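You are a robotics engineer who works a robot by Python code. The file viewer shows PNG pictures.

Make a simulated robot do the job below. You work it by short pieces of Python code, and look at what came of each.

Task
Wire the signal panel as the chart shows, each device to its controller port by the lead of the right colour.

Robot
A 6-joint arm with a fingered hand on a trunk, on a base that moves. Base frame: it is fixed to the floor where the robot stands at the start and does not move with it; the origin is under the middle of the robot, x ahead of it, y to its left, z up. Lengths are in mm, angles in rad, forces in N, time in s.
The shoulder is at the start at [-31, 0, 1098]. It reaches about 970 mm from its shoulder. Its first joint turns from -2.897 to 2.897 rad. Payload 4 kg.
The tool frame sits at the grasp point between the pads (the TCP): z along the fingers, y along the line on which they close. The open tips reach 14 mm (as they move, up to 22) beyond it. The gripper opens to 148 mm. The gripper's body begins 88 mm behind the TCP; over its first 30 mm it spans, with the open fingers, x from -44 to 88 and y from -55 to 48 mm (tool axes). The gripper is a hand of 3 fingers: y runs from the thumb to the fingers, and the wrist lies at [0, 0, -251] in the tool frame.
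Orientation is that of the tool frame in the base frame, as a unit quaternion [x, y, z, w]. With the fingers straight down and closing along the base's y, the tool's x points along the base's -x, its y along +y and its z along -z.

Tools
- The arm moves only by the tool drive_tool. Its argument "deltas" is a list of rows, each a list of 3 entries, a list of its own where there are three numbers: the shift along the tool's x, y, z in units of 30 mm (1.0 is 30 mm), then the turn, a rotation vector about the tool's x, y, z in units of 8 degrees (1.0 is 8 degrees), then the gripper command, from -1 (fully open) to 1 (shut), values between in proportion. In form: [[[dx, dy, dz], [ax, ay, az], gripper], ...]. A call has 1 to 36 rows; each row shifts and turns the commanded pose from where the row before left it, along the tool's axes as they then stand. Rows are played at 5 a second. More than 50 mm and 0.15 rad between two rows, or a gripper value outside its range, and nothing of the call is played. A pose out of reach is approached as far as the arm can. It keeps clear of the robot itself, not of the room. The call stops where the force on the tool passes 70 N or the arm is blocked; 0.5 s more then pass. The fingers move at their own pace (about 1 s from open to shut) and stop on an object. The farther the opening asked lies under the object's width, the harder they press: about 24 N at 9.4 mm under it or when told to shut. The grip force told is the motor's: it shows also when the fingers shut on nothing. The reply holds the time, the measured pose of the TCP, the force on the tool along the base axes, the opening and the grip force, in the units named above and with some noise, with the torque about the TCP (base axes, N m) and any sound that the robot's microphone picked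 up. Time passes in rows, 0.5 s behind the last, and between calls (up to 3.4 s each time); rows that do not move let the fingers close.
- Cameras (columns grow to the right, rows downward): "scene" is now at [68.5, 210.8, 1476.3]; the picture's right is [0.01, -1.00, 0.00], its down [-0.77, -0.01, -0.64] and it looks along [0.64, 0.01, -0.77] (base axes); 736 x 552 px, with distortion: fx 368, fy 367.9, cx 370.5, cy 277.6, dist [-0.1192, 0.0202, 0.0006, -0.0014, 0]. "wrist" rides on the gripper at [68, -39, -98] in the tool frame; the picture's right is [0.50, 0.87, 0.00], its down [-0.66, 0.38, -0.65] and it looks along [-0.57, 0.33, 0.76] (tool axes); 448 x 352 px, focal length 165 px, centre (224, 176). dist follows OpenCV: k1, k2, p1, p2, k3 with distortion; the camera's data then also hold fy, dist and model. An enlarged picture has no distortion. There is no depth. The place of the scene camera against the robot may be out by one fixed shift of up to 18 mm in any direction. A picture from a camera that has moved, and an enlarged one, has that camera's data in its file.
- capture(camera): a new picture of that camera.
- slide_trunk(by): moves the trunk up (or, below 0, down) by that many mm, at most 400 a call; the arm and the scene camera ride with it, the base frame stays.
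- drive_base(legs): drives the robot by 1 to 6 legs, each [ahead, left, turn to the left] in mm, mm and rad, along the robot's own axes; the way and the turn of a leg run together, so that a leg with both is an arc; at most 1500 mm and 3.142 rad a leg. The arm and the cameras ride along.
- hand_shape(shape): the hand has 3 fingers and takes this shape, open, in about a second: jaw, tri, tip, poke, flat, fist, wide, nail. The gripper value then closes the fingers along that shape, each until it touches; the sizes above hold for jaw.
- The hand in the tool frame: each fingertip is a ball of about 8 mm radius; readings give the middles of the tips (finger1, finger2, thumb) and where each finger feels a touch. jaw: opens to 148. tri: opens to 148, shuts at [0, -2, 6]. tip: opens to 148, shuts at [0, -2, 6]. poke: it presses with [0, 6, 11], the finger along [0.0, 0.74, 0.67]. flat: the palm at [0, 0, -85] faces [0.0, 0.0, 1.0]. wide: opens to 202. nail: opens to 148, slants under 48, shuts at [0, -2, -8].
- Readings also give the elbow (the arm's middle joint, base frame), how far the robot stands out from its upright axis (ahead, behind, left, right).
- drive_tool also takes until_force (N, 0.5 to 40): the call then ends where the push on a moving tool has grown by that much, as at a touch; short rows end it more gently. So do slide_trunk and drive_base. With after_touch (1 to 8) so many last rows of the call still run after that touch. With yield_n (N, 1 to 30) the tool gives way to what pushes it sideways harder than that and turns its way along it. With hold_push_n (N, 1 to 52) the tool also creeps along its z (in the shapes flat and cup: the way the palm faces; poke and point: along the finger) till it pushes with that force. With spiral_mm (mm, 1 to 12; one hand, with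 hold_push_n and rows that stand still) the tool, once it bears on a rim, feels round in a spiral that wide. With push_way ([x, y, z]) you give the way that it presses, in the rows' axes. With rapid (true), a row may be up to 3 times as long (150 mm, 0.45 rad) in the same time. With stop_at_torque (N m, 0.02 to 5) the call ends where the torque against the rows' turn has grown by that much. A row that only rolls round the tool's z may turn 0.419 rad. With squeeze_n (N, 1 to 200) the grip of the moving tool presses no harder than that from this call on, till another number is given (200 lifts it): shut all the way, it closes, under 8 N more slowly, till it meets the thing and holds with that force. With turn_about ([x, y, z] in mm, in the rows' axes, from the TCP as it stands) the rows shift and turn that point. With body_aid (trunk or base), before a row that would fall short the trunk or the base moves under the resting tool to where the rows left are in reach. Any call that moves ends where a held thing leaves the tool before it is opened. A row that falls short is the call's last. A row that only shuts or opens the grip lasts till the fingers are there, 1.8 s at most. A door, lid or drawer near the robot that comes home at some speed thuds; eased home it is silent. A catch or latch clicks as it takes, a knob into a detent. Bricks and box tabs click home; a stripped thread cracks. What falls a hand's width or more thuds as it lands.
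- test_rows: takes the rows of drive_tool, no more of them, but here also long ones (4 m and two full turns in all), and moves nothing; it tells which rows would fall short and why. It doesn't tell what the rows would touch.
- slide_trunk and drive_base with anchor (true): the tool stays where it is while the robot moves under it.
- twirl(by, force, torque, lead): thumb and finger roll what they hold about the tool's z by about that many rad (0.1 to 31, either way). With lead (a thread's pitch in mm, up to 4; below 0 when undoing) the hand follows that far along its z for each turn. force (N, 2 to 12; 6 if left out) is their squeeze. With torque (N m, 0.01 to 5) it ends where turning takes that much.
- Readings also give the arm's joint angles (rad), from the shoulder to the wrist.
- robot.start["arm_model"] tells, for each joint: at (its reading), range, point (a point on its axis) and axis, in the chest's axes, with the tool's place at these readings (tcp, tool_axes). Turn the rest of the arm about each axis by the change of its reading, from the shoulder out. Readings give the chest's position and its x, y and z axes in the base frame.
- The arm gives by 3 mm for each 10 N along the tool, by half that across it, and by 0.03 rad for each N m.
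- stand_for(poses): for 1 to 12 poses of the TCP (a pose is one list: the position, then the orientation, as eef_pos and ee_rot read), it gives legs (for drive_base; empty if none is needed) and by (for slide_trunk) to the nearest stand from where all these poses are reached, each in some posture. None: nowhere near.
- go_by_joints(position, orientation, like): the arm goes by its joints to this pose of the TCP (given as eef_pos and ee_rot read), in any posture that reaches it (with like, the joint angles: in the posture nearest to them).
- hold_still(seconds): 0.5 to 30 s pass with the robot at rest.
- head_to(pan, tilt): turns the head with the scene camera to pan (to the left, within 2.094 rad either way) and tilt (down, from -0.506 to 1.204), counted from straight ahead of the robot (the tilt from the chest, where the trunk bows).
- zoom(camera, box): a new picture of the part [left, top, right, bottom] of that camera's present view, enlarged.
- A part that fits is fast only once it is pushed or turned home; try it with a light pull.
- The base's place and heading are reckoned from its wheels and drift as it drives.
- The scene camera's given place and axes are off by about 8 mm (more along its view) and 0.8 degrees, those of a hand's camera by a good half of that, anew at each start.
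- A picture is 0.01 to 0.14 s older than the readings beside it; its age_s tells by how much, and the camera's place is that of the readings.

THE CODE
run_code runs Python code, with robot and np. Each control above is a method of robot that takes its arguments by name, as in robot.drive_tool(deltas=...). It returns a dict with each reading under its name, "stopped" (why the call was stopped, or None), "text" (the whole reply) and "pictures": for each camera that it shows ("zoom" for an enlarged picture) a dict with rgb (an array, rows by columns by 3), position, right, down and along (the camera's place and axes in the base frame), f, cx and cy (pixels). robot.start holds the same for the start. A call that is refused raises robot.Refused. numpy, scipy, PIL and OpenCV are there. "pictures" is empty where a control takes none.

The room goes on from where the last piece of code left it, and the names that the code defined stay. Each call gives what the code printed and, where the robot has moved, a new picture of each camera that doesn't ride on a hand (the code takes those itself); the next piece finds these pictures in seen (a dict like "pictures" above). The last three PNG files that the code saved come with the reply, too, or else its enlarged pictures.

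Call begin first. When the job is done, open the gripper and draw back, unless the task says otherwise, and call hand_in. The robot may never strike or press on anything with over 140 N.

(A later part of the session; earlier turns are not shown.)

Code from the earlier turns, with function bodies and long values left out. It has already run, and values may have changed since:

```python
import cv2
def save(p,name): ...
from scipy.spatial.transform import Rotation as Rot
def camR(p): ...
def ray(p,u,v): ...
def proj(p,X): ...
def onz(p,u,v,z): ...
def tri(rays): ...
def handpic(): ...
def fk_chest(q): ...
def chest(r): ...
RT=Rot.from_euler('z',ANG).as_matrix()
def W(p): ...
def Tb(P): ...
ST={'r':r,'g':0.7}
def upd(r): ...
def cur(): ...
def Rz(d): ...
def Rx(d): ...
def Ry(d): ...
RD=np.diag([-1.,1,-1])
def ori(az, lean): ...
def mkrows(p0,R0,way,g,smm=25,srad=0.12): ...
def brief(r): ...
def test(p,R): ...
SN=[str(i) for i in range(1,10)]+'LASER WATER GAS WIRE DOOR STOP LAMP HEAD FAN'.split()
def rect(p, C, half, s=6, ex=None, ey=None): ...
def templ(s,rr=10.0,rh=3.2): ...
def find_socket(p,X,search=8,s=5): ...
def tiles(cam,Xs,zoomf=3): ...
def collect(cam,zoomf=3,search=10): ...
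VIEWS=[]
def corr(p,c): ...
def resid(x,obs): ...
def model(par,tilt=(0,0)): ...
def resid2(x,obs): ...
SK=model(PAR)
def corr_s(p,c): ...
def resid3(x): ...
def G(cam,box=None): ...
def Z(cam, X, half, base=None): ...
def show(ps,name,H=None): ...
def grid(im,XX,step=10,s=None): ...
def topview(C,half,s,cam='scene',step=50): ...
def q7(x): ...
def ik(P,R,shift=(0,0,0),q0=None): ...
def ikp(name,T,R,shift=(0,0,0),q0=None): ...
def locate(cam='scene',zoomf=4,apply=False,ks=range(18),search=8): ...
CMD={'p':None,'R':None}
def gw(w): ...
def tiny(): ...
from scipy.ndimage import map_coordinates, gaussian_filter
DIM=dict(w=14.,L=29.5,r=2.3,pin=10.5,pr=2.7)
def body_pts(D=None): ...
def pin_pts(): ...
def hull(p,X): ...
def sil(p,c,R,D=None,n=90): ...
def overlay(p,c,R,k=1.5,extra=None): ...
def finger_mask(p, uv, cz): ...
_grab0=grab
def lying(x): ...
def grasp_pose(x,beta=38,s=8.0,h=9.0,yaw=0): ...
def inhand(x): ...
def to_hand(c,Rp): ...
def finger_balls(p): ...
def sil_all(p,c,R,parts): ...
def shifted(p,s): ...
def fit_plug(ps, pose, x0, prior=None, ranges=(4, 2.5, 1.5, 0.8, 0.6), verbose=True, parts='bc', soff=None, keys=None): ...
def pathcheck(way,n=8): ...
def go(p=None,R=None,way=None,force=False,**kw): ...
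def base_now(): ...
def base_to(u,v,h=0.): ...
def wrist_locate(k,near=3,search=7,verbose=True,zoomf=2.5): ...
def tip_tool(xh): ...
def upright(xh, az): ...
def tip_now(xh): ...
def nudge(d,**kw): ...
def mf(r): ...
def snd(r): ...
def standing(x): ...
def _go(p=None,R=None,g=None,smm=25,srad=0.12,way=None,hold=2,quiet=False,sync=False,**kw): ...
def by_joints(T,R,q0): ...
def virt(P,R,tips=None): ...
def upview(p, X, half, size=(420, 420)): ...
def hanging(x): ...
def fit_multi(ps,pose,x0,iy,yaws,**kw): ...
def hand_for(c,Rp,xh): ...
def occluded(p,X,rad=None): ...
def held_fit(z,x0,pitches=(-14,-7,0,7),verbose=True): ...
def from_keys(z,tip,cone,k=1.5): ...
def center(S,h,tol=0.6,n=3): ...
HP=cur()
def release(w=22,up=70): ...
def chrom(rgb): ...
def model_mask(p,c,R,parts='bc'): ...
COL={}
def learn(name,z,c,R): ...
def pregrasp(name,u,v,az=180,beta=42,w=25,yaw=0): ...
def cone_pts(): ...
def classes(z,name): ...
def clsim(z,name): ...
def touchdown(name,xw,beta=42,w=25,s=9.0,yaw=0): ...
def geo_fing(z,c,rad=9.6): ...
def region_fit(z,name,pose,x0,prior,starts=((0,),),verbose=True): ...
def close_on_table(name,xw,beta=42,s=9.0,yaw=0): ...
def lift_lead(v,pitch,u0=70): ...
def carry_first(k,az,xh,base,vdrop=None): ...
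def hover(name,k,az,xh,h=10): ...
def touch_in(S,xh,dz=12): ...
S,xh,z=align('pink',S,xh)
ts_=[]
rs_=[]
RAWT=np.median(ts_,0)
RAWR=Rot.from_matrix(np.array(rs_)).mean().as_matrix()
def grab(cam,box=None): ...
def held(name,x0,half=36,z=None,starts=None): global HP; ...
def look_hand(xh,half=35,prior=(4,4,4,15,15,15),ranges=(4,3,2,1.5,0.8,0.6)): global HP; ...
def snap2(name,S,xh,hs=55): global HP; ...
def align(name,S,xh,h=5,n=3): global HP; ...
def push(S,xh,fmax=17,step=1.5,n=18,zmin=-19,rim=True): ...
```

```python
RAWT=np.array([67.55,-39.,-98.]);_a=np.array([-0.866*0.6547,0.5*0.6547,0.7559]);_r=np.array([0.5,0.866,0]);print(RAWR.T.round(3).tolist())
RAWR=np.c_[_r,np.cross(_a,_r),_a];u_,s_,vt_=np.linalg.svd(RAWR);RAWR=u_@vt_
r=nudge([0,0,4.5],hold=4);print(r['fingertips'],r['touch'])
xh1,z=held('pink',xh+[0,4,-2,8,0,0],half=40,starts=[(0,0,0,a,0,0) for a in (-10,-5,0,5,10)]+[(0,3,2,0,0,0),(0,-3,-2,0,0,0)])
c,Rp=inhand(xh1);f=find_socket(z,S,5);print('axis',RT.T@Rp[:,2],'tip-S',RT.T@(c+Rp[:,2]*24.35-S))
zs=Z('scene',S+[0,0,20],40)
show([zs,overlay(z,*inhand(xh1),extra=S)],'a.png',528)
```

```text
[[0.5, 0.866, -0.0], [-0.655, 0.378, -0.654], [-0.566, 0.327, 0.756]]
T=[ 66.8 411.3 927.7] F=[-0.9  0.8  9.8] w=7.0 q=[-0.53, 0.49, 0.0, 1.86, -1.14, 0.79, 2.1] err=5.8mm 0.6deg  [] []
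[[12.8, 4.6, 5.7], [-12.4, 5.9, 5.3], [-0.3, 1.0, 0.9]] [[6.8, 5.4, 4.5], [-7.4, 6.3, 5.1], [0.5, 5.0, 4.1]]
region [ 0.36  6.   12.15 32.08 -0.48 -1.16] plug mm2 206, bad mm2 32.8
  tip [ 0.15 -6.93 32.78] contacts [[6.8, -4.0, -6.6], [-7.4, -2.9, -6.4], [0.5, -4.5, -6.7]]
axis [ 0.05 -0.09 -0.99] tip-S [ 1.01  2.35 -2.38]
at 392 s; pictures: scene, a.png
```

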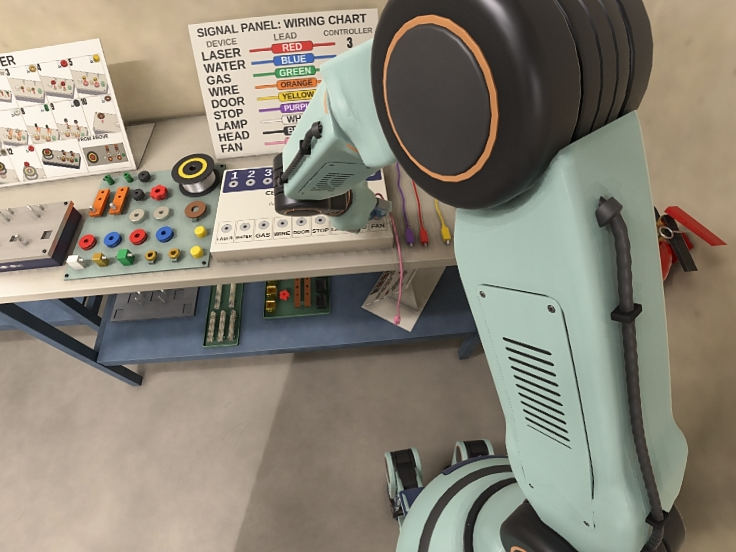

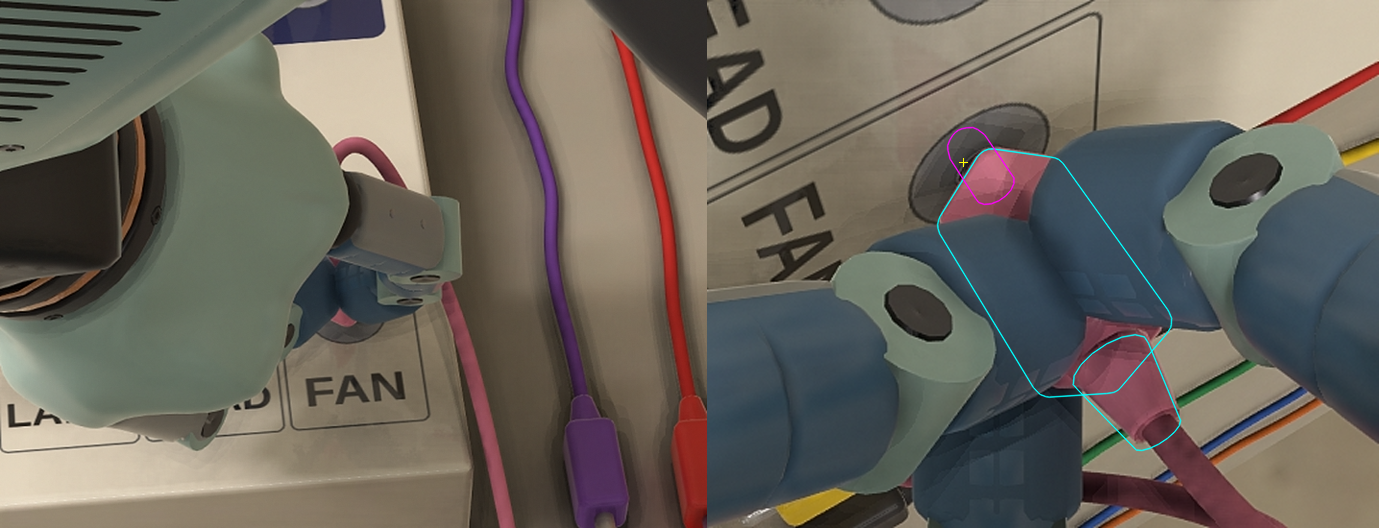

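```python
nudge([0,0,3],hold=3)
r=nudge([0,0,2],g=gw(34),hold=5);print(r.get('touch'))
upd(robot.hold_still(seconds=0.5))
def stand_fit(name,S,az,half=36):
    z=Z('wrist',S+[0,0,20],half)
    def pose(x):
        Rp=RT@Rx(x[3])@Ry(x[4])@Rz(x[5]+90)@RD
        return S+RT@np.array(x[:3])-Rp[:,2]*DIM['L']/2,Rp
    x=region_fit(z,name,pose,[0,0,3,0,0,az],(1.0,1.0,5,4,4,12),starts=[(0,0,dz,0,0,a) for dz in(-3,2) for a in (-10,0,10)])
    return x,z,pose
xs,z,pose=stand_fit('pink',S,140)
zs=Z('scene',S+[0,0,20],40)
show([zs,overlay(z,*pose(xs),extra=S)],'a.png',528)
```

```text
T=[ 67.1 409.9 927.8] F=[-1.  -0.6  4.7] w=6.9 q=[-0.53, 0.49, 0.0, 1.86, -1.13, 0.79, 2.09] err=2.8mm 0.4deg  [] []
T=[ 67.1 409.9 927.8] F=[-0.5  0.1  0.5] w=33.8 q=[-0.53, 0.49, 0.0, 1.86, -1.13, 0.79, 2.09] err=1.1mm 0.4deg  [] []
None
region [  0.94   0.18   3.16   1.08   0.22 133.42] plug mm2 558, bad mm2 6.5
at 396 s; pictures: scene, a.png
```

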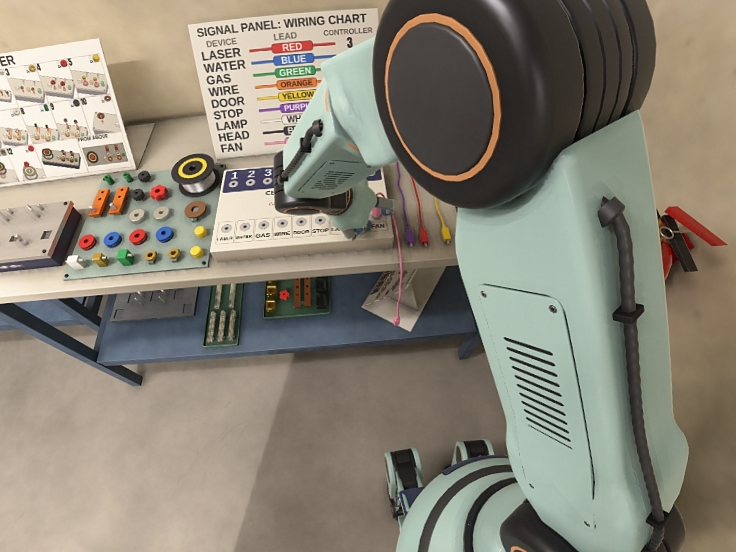

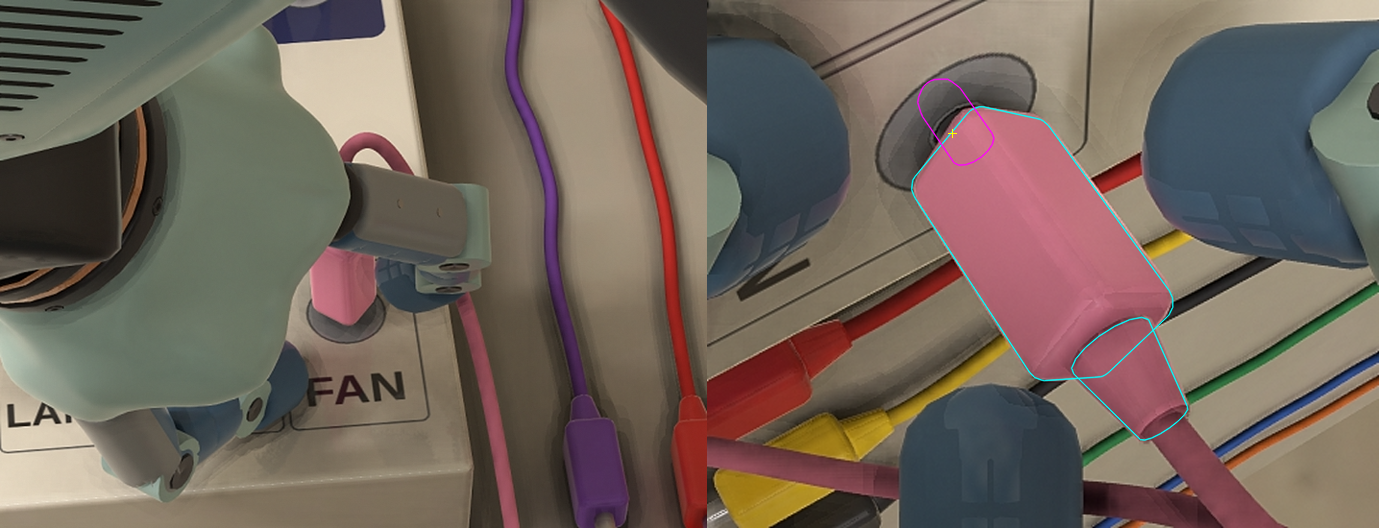

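```python
XH3=np.array([0.4,2.7,11,15,0,0.])
def regrasp(name,S,xs,pose,z):
    c,Rp=pose(np.r_[xs[:3],0,0,xs[5]])
    print('in hand now',z['Rt'].T@(c-z['tcp']))
    P,R=hand_for(c,Rp,XH3)
    go(P,R,smm=4,srad=0.06,hold=3,quiet=True)
    for i in range(2):
        upd(robot.hold_still(seconds=0.5))
        global HP
        HP=cur();z=Z('wrist',c,36);HP=(z['tcp'],z['Rt'])
        x=region_fit(z,name,inhand,XH3,(3,3,3,3,3,4));d=HP[1]@(x[:3]-XH3[:3])
        if np.linalg.norm(d)<1.2: break
        nudge(d*0.85,hold=2,quiet=True)
    r=go(g=1.0,hold=6,squeeze_n=18,quiet=True);print(mf(r),r['fingertips'],r.get('touch'))
    return x
xh=regrasp('pink',S,xs,pose,z)
ok=push(S,xh,rim=False)
snap2('pink',S,xh)
```

```text
in hand now [-2.48  7.21 17.53]
region [-2.25  2.66 12.82 18.63  3.16 -4.08] plug mm2 494, bad mm2 13.3
region [-0.66  3.04 11.82 19.28  3.94 -4.29] plug mm2 515, bad mm2 10.3
[-0.43  0.23  0.2 ] [[16.2, 6.7, 5.4], [-8.6, 3.9, 5.8], [-0.1, -9.1, 4.9]] [[10.8, 7.7, 5.9], [-4.0, 4.3, 4.4], [-0.4, -3.9, 7.0]]
T=[ 72.9 398.1 921.3] F=[-1.  -0.2  9.4] w=8.5 q=[-0.35, 0.49, 0.0, 1.7, -0.45, 0.74, 1.49] err=5.0mm 0.6deg  ['heard: snap'] []
-9.0:2 -9.3:4 -9.6:7 -9.2:9 -11.9:9 -13.5:9* -13.7:11 | tip [ -1.7  -1.5 -13.7] F [-1.7  1.6 11.2] [[15.3, 8.2, 5.5], [-8.6, 3.9, 5.8], [-0.4, -7.9, 4.9]] SNAP
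at 417 s; pictures: scene, a.png
```

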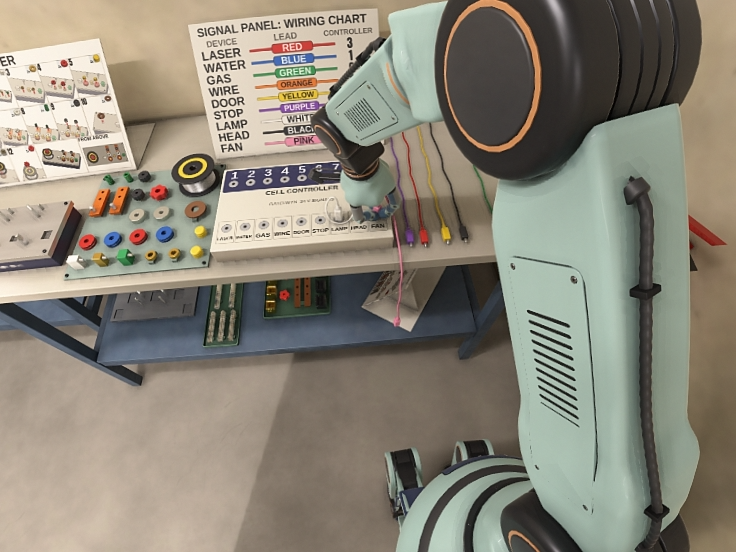

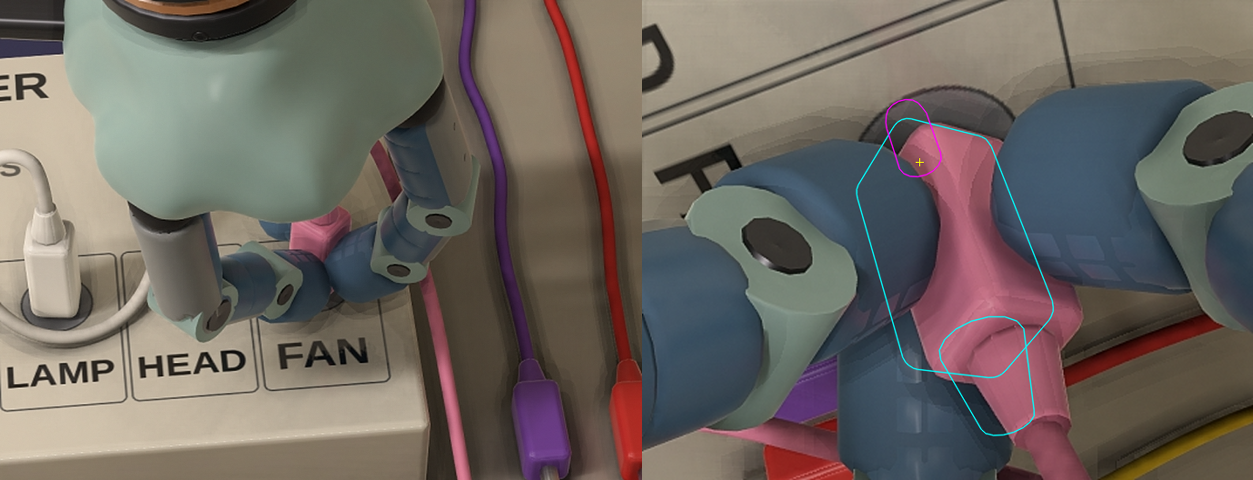

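```python
r=release(w=26)
go(W([-60,400,1060]),ori(160,25),smm=15,g=gw(60))
upd(robot.head_to(pan=-0.1,tilt=1.15));upd(robot.hold_still(seconds=0.5))
def find_color(p,name,Xg,rad_px):
    pl,_=classes(p,name);uv=proj(p,Xg)[0];h,w_=pl.shape
    yy,xx=np.mgrid[:h,:w_];pl=pl&(np.hypot(xx-uv[0],yy-uv[1])<rad_px)
    dt=cv2.distanceTransform(pl.astype(np.uint8),cv2.DIST_L2,5);j,i=np.unravel_index(dt.argmax(),dt.shape)
    m=dt>0.7*dt.max();m&=np.hypot(xx-i,yy-j)<4*dt.max()
    return np.array([xx[m].mean()+.5,yy[m].mean()+.5]),dt.max()
Hg=W([-20,365,630]);zh=Z('scene',Hg,110)
uv,sz=find_color(zh,'pink',Hg,330);print(uv,sz)
o,d=ray(zh,*uv);Hc=o+d*(-20-Tb(o)[0])/(d@RT)[0];print(Tb(Hc))
show([zh,Z('scene',W([120,420,920]),110)],'a.png',440)
```

```text
opened [0.2 0.5 0.4] 28.2 None
T=[ 68.2 403.2 947.4] F=[ 0.3  0.1 -0.2] w=26.7 q=[-0.36, 0.45, 0.0, 1.7, -0.43, 0.79, 1.47] err=2.0mm 0.6deg  [] []
T=[  60.9  410.  1015.5] F=[ 0.3 -0.1  0.3] w=26.7 q=[-0.39, 0.35, 0.0, 1.64, -0.39, 0.94, 1.42] err=2.5mm 0.7deg  [] []
T=[ -61.3  401.9 1060.8] F=[-0.4 -0.   0.2] w=59.9 q=[-0.55, -0.09, 0.0, 2.18, -0.66, 0.73, 1.34] err=2.4mm 0.3deg  [] []
[395.06 307.98] 25.165895
[-20.   354.44 603.22]
at 428 s; pictures: scene, a.png
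```

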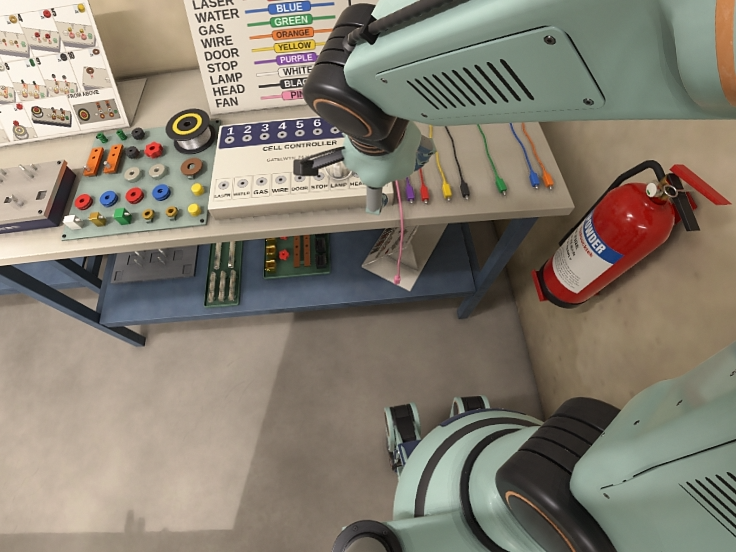

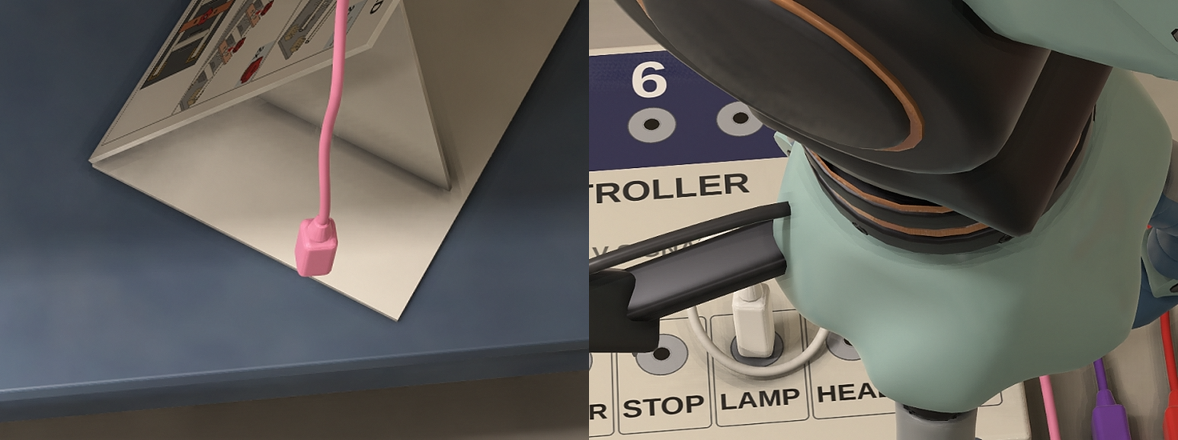

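```python
def trunk_to(level):
    # level: mm under the standard height
    by=-(250+ST['r']['trunk travel left (down, up)'][0])*1.0
    now=250+ST['r']['trunk travel left (down, up)'][0]
    return now
def trunk(by,anchor=False):
    r=upd(robot.slide_trunk(by=float(by),anchor=True) if anchor else robot.slide_trunk(by=float(by)));CMD['p']=None
    print('trunk',r['trunk travel left (down, up)'],Tb(r['eef_pos']),r['stopped']);return r
def hang_view(name,Hc,az=160):
    t=Tb(Hc)
    go(W([-100,t[1]+15,1040]),ori(az,25),g=gw(60),quiet=True)
    trunk(-200)
    go(W([-95,t[1]+15,t[2]+150]),ori(az,25),quiet=True,hold=3)
    z=Z('wrist',Hc,110);uv,sz=find_color(z,name,Hc,200)
    return z,uv
z,uv2=hang_view('pink',Hc,150)
Hc,e=tri([ray(z,*uv2),ray(zh,*uv)]);print(Tb(Hc),e)
def hang_fit(name,x0,yaws=(0,),half=36):
    upd(robot.hold_still(seconds=0.5))
    z=Z('wrist',W(x0[:3]),half)
    x=region_fit(z,name,hanging,x0,(6,6,6,8,8,40),starts=[(0,0,0,0,0,a) for a in yaws])
    x=fit_plug([z],hanging,x,prior=(3,3,3,6,6,10),ranges=(1,0.6,0.5),parts='bc')
    return x,z
R_=ori(150,25)
go(Hc-R_@np.array([0,5,65]),R_,hold=3)
xg,z=hang_fit('pink',np.r_[Tb(Hc),0,0,150],(-30,-10,10,30),45)
show([G('wrist'),overlay(z,*hanging(xg))],'a.png',440)
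```

```text
trunk [-49.0, 268.0] [-100.82  370.15  841.8 ] None
[-31.98 356.74 622.8 ] [2.8, 2.8]
T=[-60.5 372.2 677. ] F=[0.2 0.1 0. ] w=59.9 q=[-0.48, 0.22, 0.0, 2.36, -1.4, 0.48, 2.3] err=2.8mm 0.3deg  [] []
region [-32.82 352.27 621.17   5.68   1.81 181.46] plug mm2 476, bad mm2 26.6
fit [-34.09 354.68 623.7    3.96   0.8  180.45] pts [93] inl 1.00 med 0.01
at 435 s; pictures: scene, a.png
```

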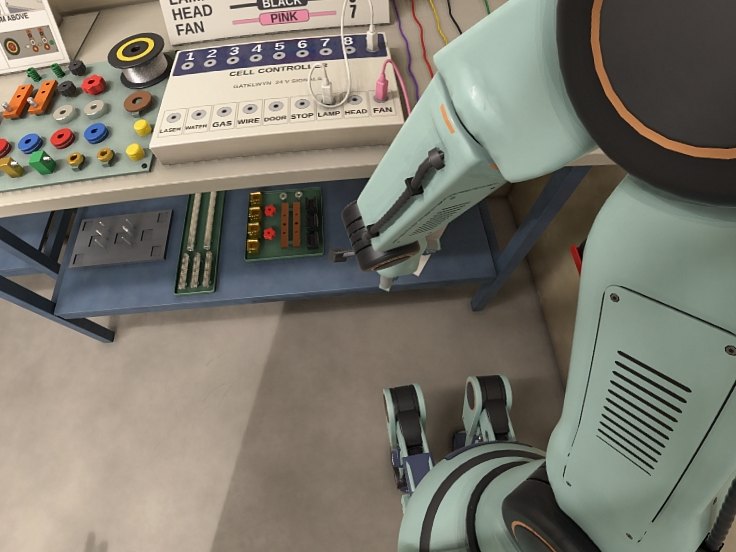

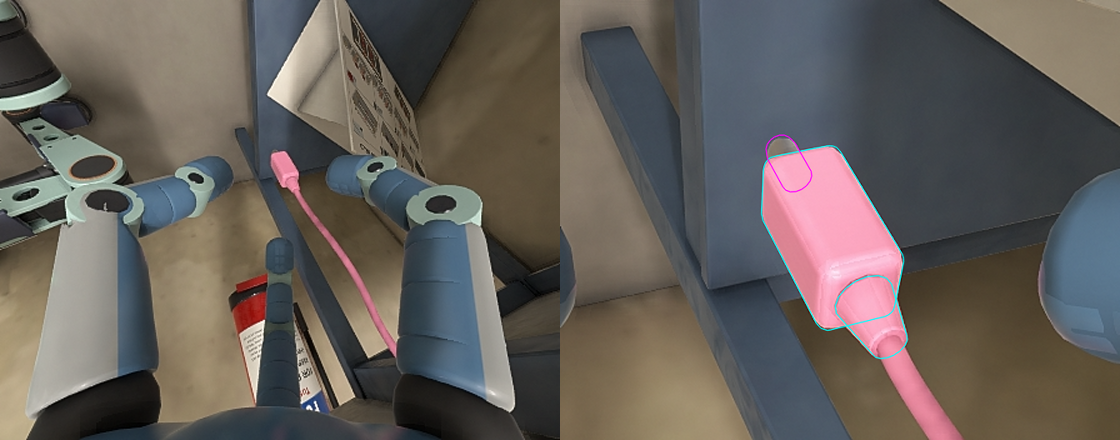

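```python
XH2=np.array([0.4,3.0,12,23,0,0.])
def hang_grasp(name,xg,az):
    global HP
    c,Rp=hanging(np.r_[xg[:5],az]);Pq,Rq=hand_for(c,Rp,XH2)
    th=-Rq[:,1].copy();th[2]=0;th/=np.linalg.norm(th)
    go(Pq+th*28+[0,0,12],Rq,g=gw(48),smm=10,srad=0.08,hold=2,quiet=True)
    go(Pq,Rq,smm=6,hold=3,quiet=True)
    for i in range(2):
        xg,z=hang_fit(name,xg);c,_=hanging(xg)
        x=z['Rt'].T@(c-z['tcp']);d=z['Rt']@(x-XH2[:3]);print('  in hand',x)
        if np.linalg.norm(d)>12: raise RuntimeError('plug far off')
        nudge(d*(1 if np.linalg.norm(d)>0.8 else 0),g=gw(28),hold=4,quiet=True)
    o1=overlay(z,*hanging(xg))
    r=go(g=1.0,hold=6,squeeze_n=10,quiet=True)
    r=go(g=1.0,hold=3,squeeze_n=16,quiet=True);print(r['fingertips'],r.get('touch'))
    xh,z=held(name,XH2+[0,0.5,-2,-3,0,0]);show([o1,overlay(z,*inhand(xh))],'a.png',440)
    return xh
for az in (180,170,160): ikp(az,xg[:3]+[-5,0,12],ori(az,23))
xh=hang_grasp('pink',xg,170)
```

```text
180 [-0.26  0.3   2.39 -2.41  0.24  2.64] err 0 margin 0.17
170 [-0.31  0.31  2.37 -2.07  0.28  2.51] err 0 margin 0.19
160 [-0.35  0.33  2.34 -1.79  0.34  2.43] err 0 margin 0.22
region [-31.88 352.45 623.73   4.6    2.26 183.09] plug mm2 518, bad mm2 6.7
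fit [-32.81 353.21 624.57   3.75   1.52 181.38] pts [96] inl 0.94 med 0.02
  in hand [0.98 4.04 9.2 ]
region [-32.67 353.11 624.24   4.54   2.17 183.4 ] plug mm2 530, bad mm2 5.1
fit [-33.48 353.8  624.91   4.05   1.58 181.22] pts [92] inl 0.91 med 0.05
  in hand [ 0.94  3.27 12.39]
[[12.3, 7.5, 5.3], [-11.8, 5.5, 5.9], [-0.2, -9.1, 4.4]] [[6.8, 8.4, 4.8], [-6.4, 5.7, 5.9], [0.3, -4.2, 5.6]]
region [ 0.13  2.31  8.94 18.36 -0.25 -0.94] plug mm2 351, bad mm2 9.5
  tip [ 0.02 -5.36 32.05] contacts [[7.0, 5.1, -6.1], [-6.1, 2.9, -4.1], [0.6, -6.6, -1.3]]
at 445 s; pictures: scene, a.png
```

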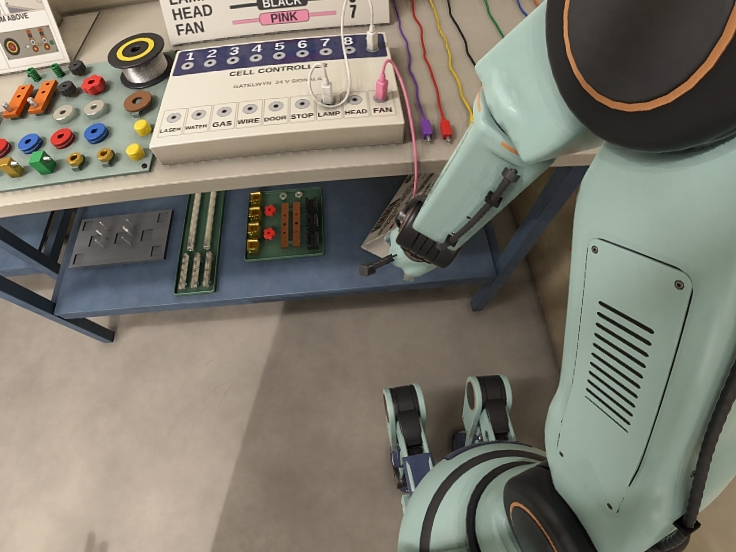

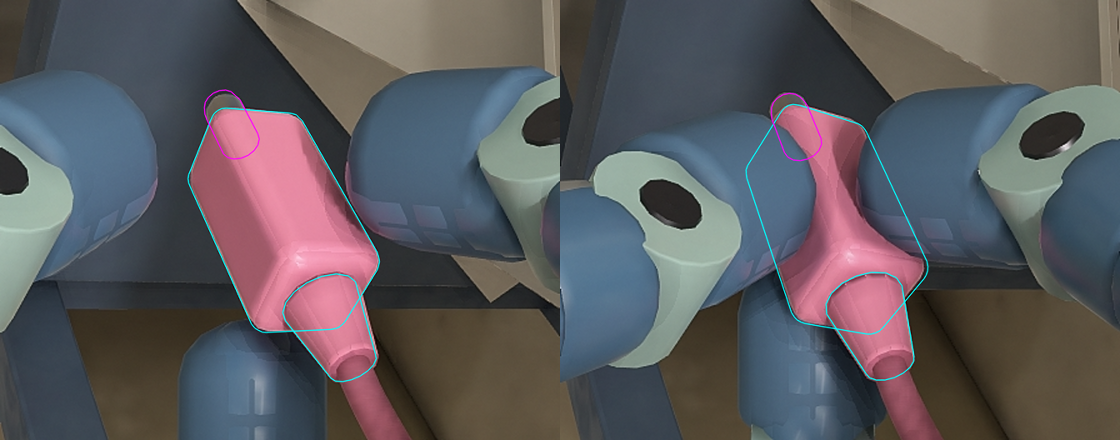

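```python
def carry_second(k,az,xh,via,ztr=1060):
    p,R=cur();t=Tb(p)
    go(W([-85,t[1],t[2]+70]),ori(155,25),smm=12,quiet=True,hold=0)
    go(W([-90,via[0][1],ztr-200]),ori(150,25),smm=14,quiet=True)
    trunk(200)
    Ri=upright(xh,az)
    way=[(W([a,b,ztr]),Ri) for a,b in via[1:]]
    P=SK[k]-Ri@tip_tool(xh)[0];P2=P.copy();P2[2]=ztr
    go(way=way+[(P2,Ri)],smm=12,quiet=True)
    go(P+[0,0,55],Ri,smm=10,hold=3)
k=SN.index('7')
carry_second(k,135,xh,[(-90,345),(60,340),(160,375)])
upd(robot.head_to(pan=-0.05,tilt=1.0))
show([Z('scene',W([150,430,930]),130),G('wrist')],'a.png',480)
```

```text
trunk [-249.0, 68.0] [ -89.84  345.01 1058.  ] None
T=[200.6 477.2 990.2] F=[-0.1 -0.1 -0.4] w=9.8 q=[-0.42, 0.8, 0.0, 0.89, -0.39, 1.2, 1.32] err=2.1mm 0.3deg  [] []
at 464 s; pictures: scene, a.png
```

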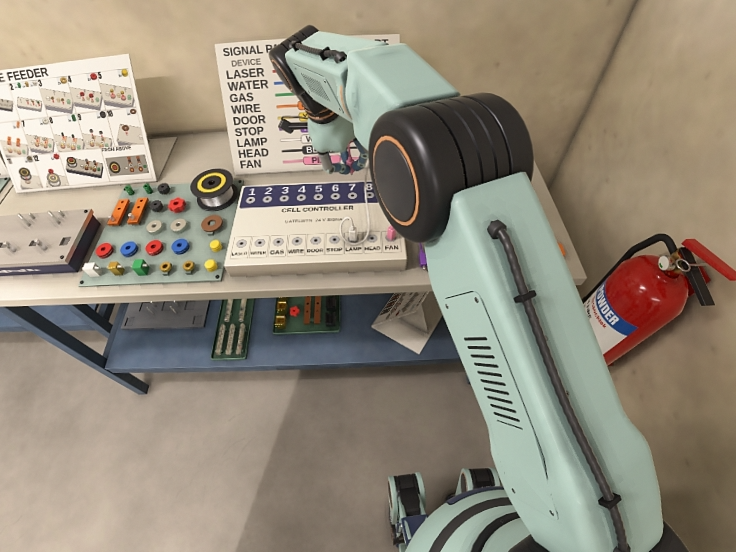

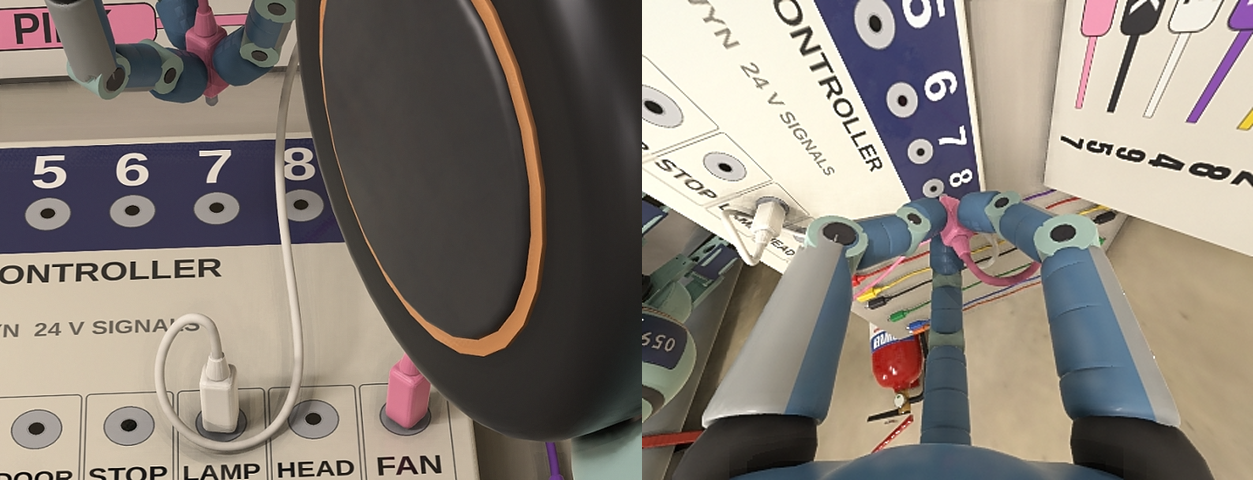

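```python
def hover(name,k,az,xh,h=10):
    upd(robot.hold_still(seconds=0.5))
    S=wrist_locate(k)
    if S is None: S=SK[k].copy()
    xh,z=held(name,xh);Ri=upright(xh,az)
    r=go(S+[0,0,h+4]-Ri@tip_tool(xh)[0],Ri,smm=5,srad=0.05,hold=0,quiet=True,until_force=5)
    if r['stopped']: print('BUMP',r['wrist_force'],r.get('touch'))
    upd(robot.hold_still(seconds=0.6))
    S2=wrist_locate(k);S=S if S2 is None else S2
    return S,xh
S,xh=hover('pink',k,135,xh)
S,xh,z=align('pink',S,xh)
t=touch_in(S,xh)
snap2('pink',S,xh)
```

```text
sockets ['5', '6', '7', '8', 'STOP'] shift [-0.11  0.55  0.19] yaw 2.8 mrad rms 0.07
region [ 0.68  3.57  8.86 15.85 -0.49 -0.03] plug mm2 336, bad mm2 8.3
  tip [ 0.47 -3.08 32.28] contacts [[8.2, 4.0, -5.0], [-6.4, 2.9, -4.2], [-0.4, -5.8, -1.0]]
sockets ['5', '6', '7', 'STOP'] shift [-0.52  0.98 -1.55] yaw 4.0 mrad rms 0.15
region [ 0.65  3.65  9.19 16.31  0.28 -0.54] plug mm2 342, bad mm2 7.6
  tip [ 0.77 -3.19 32.56] contacts [[7.2, 3.7, -5.3], [-5.9, 3.0, -5.6], [-0.0, -6.6, -1.2]]
  corr [ -0.55  -0.78 -10.44]
  corr [ 0.4  -0.39 -0.75]
touch at [-3.67  2.62 -2.5 ] [-0.3, 0.3, -0.4] True
at 472 s; pictures: scene, a.png
```

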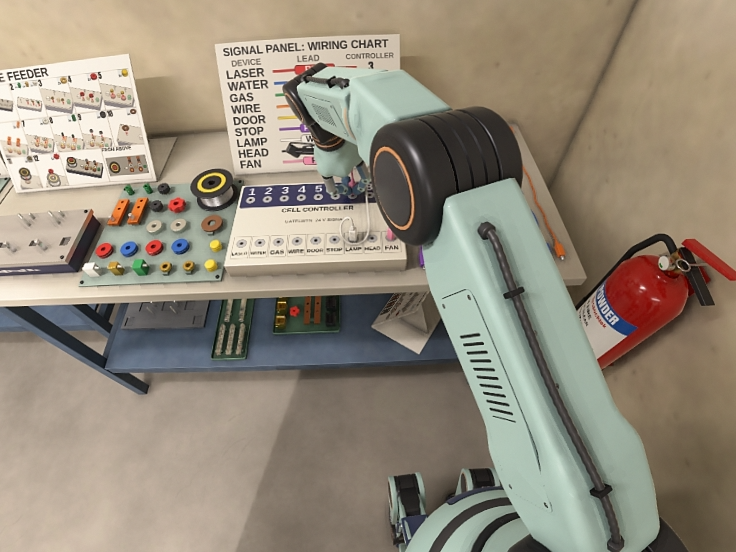

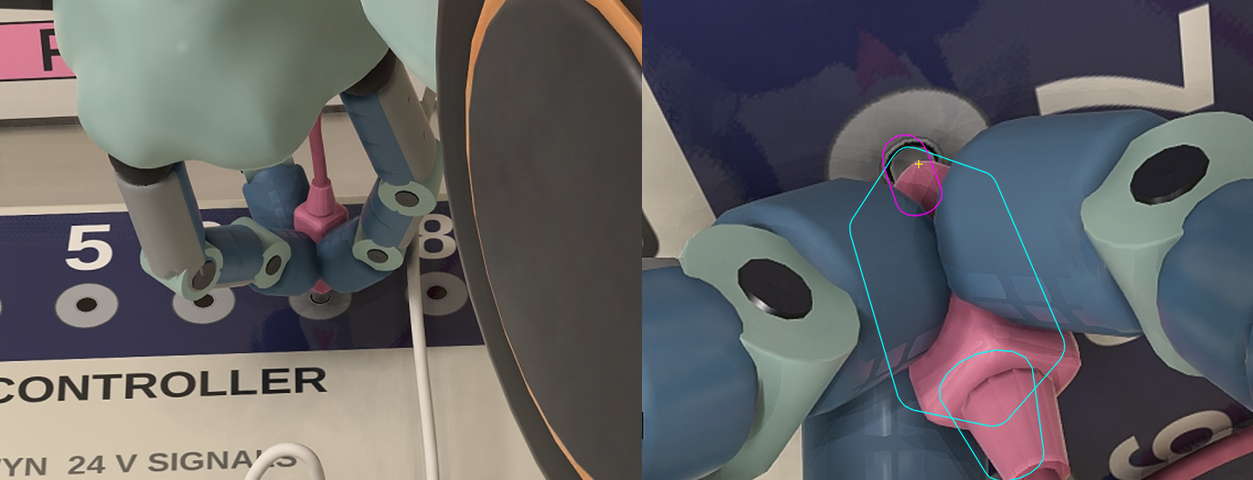

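```python
print(ST['r']['fingertips'],ST['r']['grasp_force'])
ok=push(S,xh,fmax=15,rim=False)
if ok:
    r=release(w=24)
    if not r['stopped']:
        go(W([60,250,1150]),ori(160,10),smm=18,quiet=True);upd(robot.hold_still(seconds=0.5))
        show([Z('scene',W([140,450,920]),150)],'a.png')
else: snap2('pink',S,xh)
```

```text
[[12.1, 3.6, 4.7], [-10.9, 2.8, 4.8], [0.1, -4.9, 2.3]] 16.3
T=[197.3 478.6 922.4] F=[-1.3  1.2  9.2] w=7.8 q=[-0.4, 0.87, 0.0, 0.96, -0.35, 1.08, 1.33] err=3.9mm 0.2deg  ['heard: snap'] []
-2.6:2 -3.4:5 -4.9:5 -5.5:7 -5.7:8 -6.8:10 -6.8:11 -10.6:9* -10.2:10 -10.3:11 | tip [ -4.8   2.4 -10.3] F [-1.1  2.2 11.4] [[12.1, 3.6, 4.7], [-10.9, 2.8, 4.8], [0.1, -4.9, 2.3]] SNAP
opened [0.  0.5 0.8] 24.2 None
T=[194.8 481.2 947.2] F=[-0.6  0.2  0. ] w=24.2 q=[-0.41, 0.83, 0.0, 0.96, -0.35, 1.12, 1.33] err=2.6mm 0.2deg  [] []
T=[ 187.2  488.2 1015.5] F=[ 0.3  0.1 -0.2] w=24.2 q=[-0.43, 0.77, 0.0, 0.88, -0.33, 1.25, 1.3] err=1.7mm 0.2deg  [] []
at 494 s; pictures: scene, a.png
```

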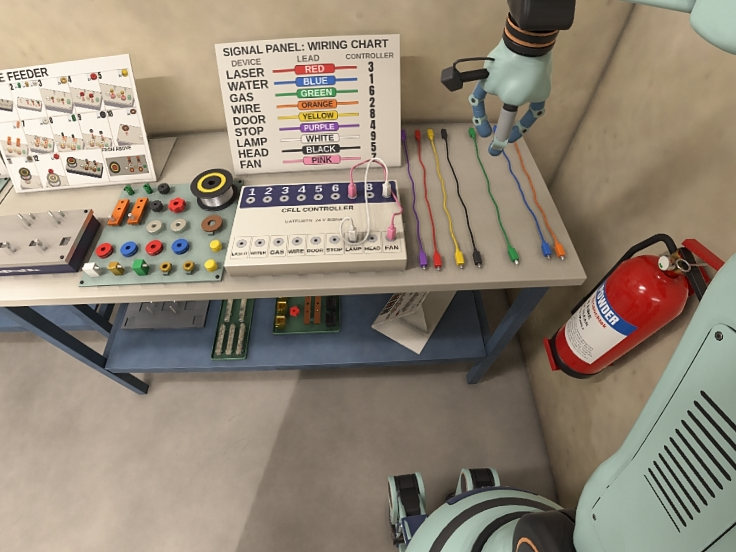

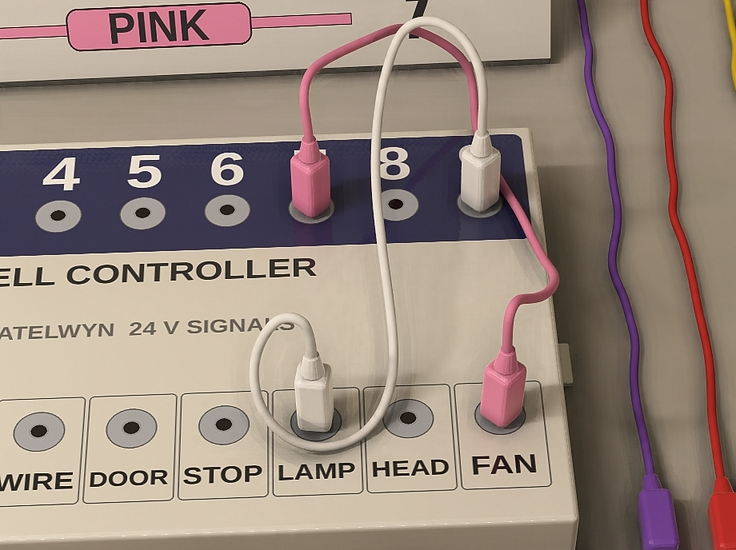

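```python
def pregrasp(name,u,v,az=180,beta=39,yaw=0):
    x=np.array([u,v,az,0.]);Pg,Rg=grasp_pose(x,beta,yaw=yaw)
    go(Pg-60*Rg[:,2]+[0,0,70],Rg,g=gw(60),quiet=True)
    go(Pg-34*Rg[:,2],smm=12,hold=4,quiet=True)
    z=Z('wrist',lying(x)[0],38)
    x=fit_plug([z],lying,x,prior=(5,5,10,2),ranges=(5,3,2,1.5,1,0.6))
    learn(name,z,*lying(x))
    x=region_fit(z,name,lying,x,(3,3,5,1.5))
    return x,z
go(W([-20,220,1150]),ori(180,0),quiet=True)
base_to(-285,290)
xw,z=pregrasp('black',45,216)
show([overlay(z,*lying(xw)),clsim(z,'black')],'a.png',440)
```

```text
base (array([-285.61,  287.27]), -0.0020000000000000018) None
fit [ 44.23 216.94 180.5   -1.78] pts [98] inl 0.98 med 0.07
colour black [ 0.06 -0.05  3.98] [0.02 0.03 0.22]
region [ 48.73 219.49 180.66   2.32] plug mm2 573, bad mm2 28.3
at 502 s; pictures: scene, a.png
```

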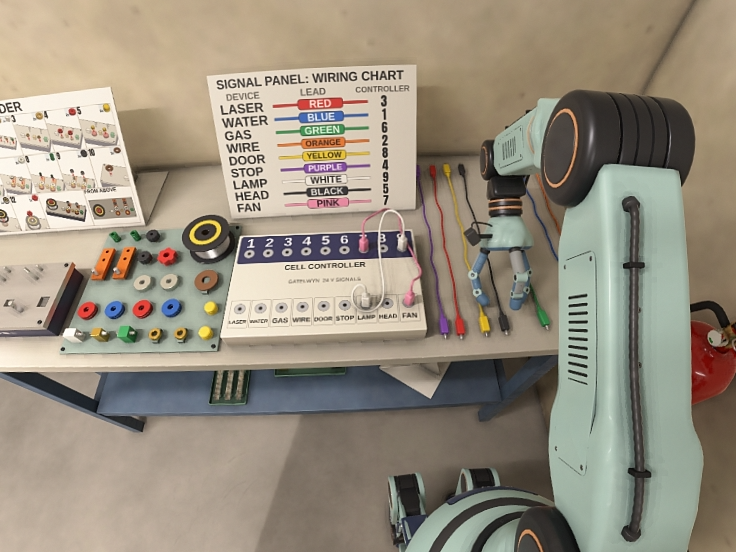

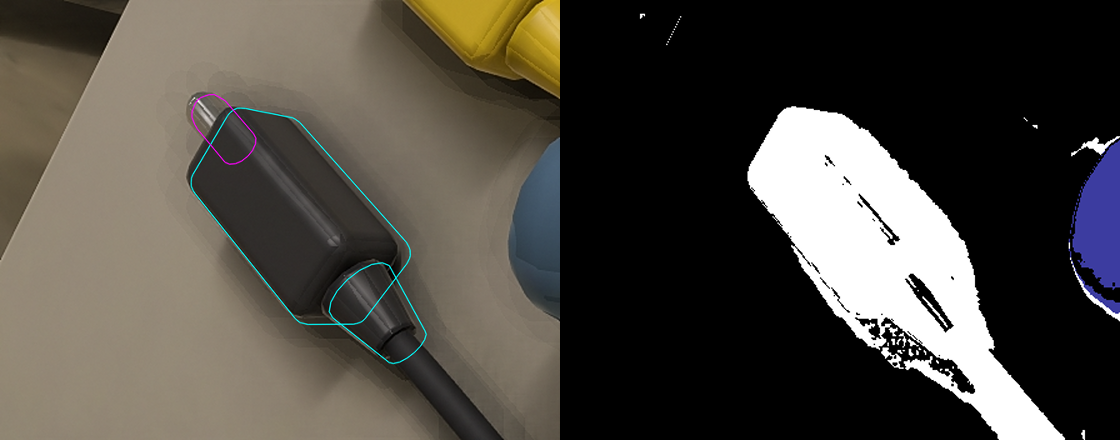

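```python
_classes=classes
def classes(z,name):
    pl,fg=_classes(z,name)
    if name=='black':
        ch=chrom(z['rgb']);a=gaussian_filter(ch[...,0],0.8);b=gaussian_filter(ch[...,1],0.8);c=COL[name]
        pl=(np.abs(a-c[0])<0.08)&(b-c[1]>-0.05)&(b-c[1]<0.09)&(ch[...,2]<4.9)
        fg=(a<-0.1)&~pl
    return pl,fg
def lie_fit(name,xw,half=38):
    z=Z('wrist',lying(xw)[0],half)
    if name!='black': xw=region_fit(z,name,lying,xw,(3,3,5,1.5),verbose=False)
    x=fit_plug([z],lying,xw,prior=(2,2,4,1),ranges=(2,1.5,1,0.6) if name=='black' else (0.8,0.5))
    return x,z
def pick(name,xw,beta=39,w=25,s=6.5,yaw=0):
    Pg,Rg=grasp_pose(xw,beta,s=s,yaw=yaw)
    go(g=gw(w),hold=5,quiet=True)
    r=go(Pg+[0,0,5],Rg,smm=6,until_force=4,hold=0,quiet=True)
    if r['stopped']: raise RuntimeError(f"early touch {r.get('touch')} {r['wrist_force']}")
    upd(robot.hold_still(seconds=0.6))
    x,z=lie_fit(name,xw);o1=overlay(z,*lying(x))
    Pg,_=grasp_pose(x,beta,s=s,yaw=yaw);d=Pg-z['tcp'];d[2]=0;print('  corr',RT.T@d)
    if np.linalg.norm(d)>6: show([o1],'a.png');raise RuntimeError('plug far off')
    nudge(d,quiet=True,hold=1)
    r=nudge([0,0,-3],smm=1.5,until_force=3,hold=0,quiet=True)
    go(g=gw(19),hold=4,quiet=True)
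    r=nudge([0,0,-9],smm=1.5,until_force=3,hold=0,quiet=True)
    p,R=cur();print('tips',[Tb(p+R@np.array(t)).round(1) for t in r['fingertips']],r.get('touch'))
    r=nudge([0,0,-2.0],g=1.0,smm=1,hold=5,squeeze_n=10,quiet=True);print(mf(r),r['fingertips'],r.get('touch'))
    r=nudge([0,0,30],smm=5,hold=1,quiet=True)
    r=go(hold=3,squeeze_n=13,quiet=True);print(r['fingertips'],r.get('touch'))
    xh,z=held(name,[0,4,12,33,0,0])
    show([o1,overlay(z,*inhand(xh))],'a.png',440)
    return xh,z
xw,z=lie_fit('black',np.array([44.2,216.9,180.5,-1]))
xh,z=pick('black',xw)
show([clsim(z,'black')],'b.png')
```

```text
fit [ 44.28 217.   180.46  -1.67] pts [98] inl 0.98 med 0.08
fit [ 44.37 217.49 180.11  -0.98] pts [81] inl 0.81 med 0.09
  corr [0.07 0.81 0.  ]
tips [array([ 51.7, 232.9, 868.5]), array([ 51.1, 203.2, 868.4]), array([ 35.1, 217.3, 888.3])] [[17.4, 15.5, 11.6], [-17.0, 14.7, 11.0], None]
[-0.19 -0.62  3.08] [[13.4, 5.8, 5.3], [-11.6, 5.5, 5.2], [0.7, -7.1, 5.3]] [[7.4, 5.5, 4.9], [-6.9, 6.4, 4.9], [-0.2, -3.2, 8.4]]
[[12.1, 6.8, 4.5], [-11.6, 5.5, 5.2], [-0.2, -5.0, 3.6]] [[7.1, 6.1, 5.2], [-7.3, 5.7, 5.1], [-0.1, 0.0, 8.6]]
region [ 0.25  3.98 11.47 32.48 -1.57  0.61] plug mm2 210, bad mm2 17.2
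  tip [-0.41 -9.09 32.  ] contacts [[7.1, -1.0, -7.0], [-7.3, -1.4, -6.5], [0.0, -4.3, -0.7]]
at 516 s; pictures: scene, a.png, b.png
```

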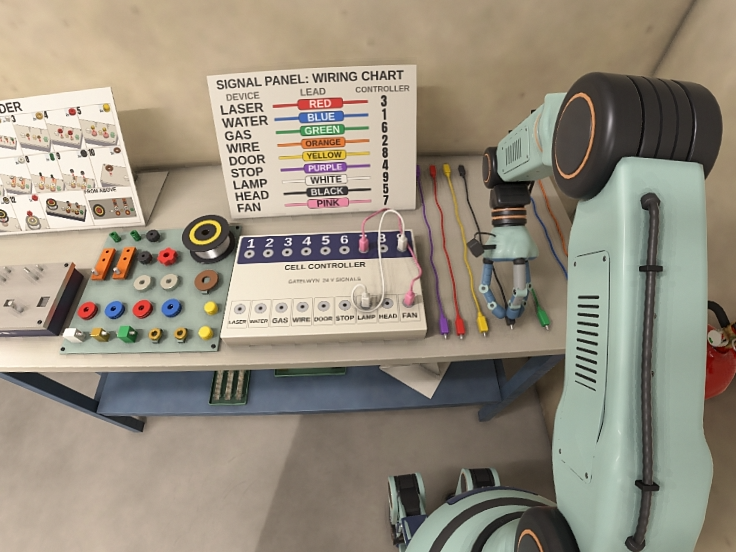

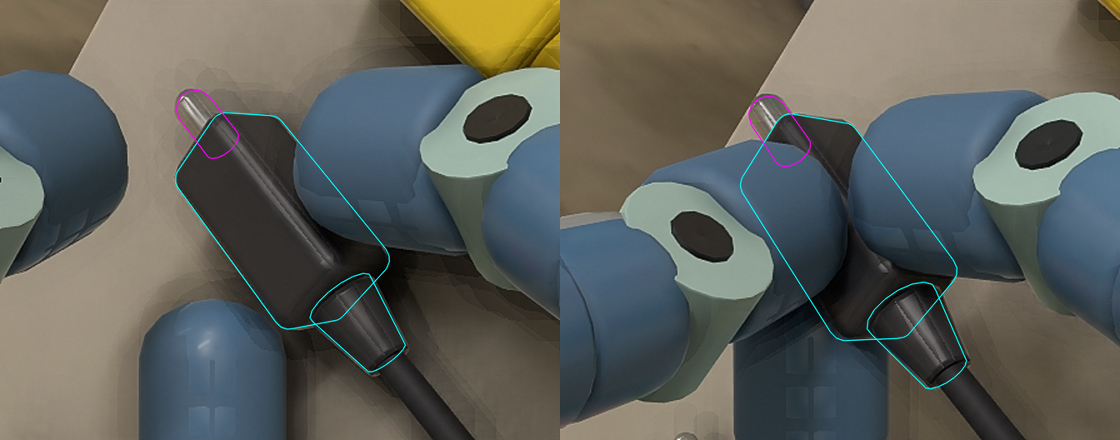

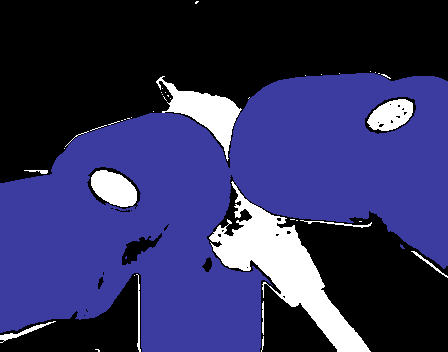

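```python
def carry_first(k,az,xh,base,vdrop=None,h=70):
    Ri=upright(xh,az);v=Tb(SK[k])[1]
    p,_=cur();t=Tb(p)
    go(W([120,max(t[1],200),1335]),ori(160,28),smm=10,srad=0.06,quiet=True)
    base_to(base[0],base_now()[0][1])
    if abs(base[1]-base_now()[0][1])>30: base_to(*base)
    vd=v if vdrop is None else vdrop
    go(W([-75,Tb(cur()[0])[1],1330]),ori(az,30),smm=10,srad=0.06,hold=0,quiet=True)
    go(W([-75,vd,1300]),ori(az,30),smm=10,srad=0.06,hold=5,quiet=True)
    go(W([-70,vd,1080]),Ri,smm=13,quiet=True)
    go(SK[k]+[0,0,h]-Ri@tip_tool(xh)[0],Ri,smm=10,hold=4)
lift_lead(217,32,u0=55)
k=SN.index('HEAD')
carry_first(k,135,xh,(-440,287),vdrop=425)
xh,z=held('black',xh)
show([overlay(z,*inhand(xh)),G('wrist')],'a.png',480)
```

```text
T=[ 172.5  215.7 1331.2] F=[ 0.1  0.2 -1. ] w=6.4 q=[0.17, -0.17, 0.0, 1.47, 0.02, 1.17, 0.01] err=3.1mm 0.4deg  [] []
base (array([-442.06,  286.99]), 0.0) None
T=[  75.2  441.2 1005.1] F=[-0.1  0.  -0.3] w=6.4 q=[-0.52, 0.38, 0.0, 1.73, -0.83, 0.89, 1.85] err=1.0mm 0.3deg  [] []
region [ 1.14  5.57  8.73 30.42  3.17 -0.3 ] plug mm2 190, bad mm2 37.5
  tip [ 2.49 -6.74 29.69] contacts [[7.0, -1.2, -4.1], [-7.6, -0.9, -4.6], [0.2, -3.8, 0.1]]
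at 544 s; pictures: scene, a.png
```

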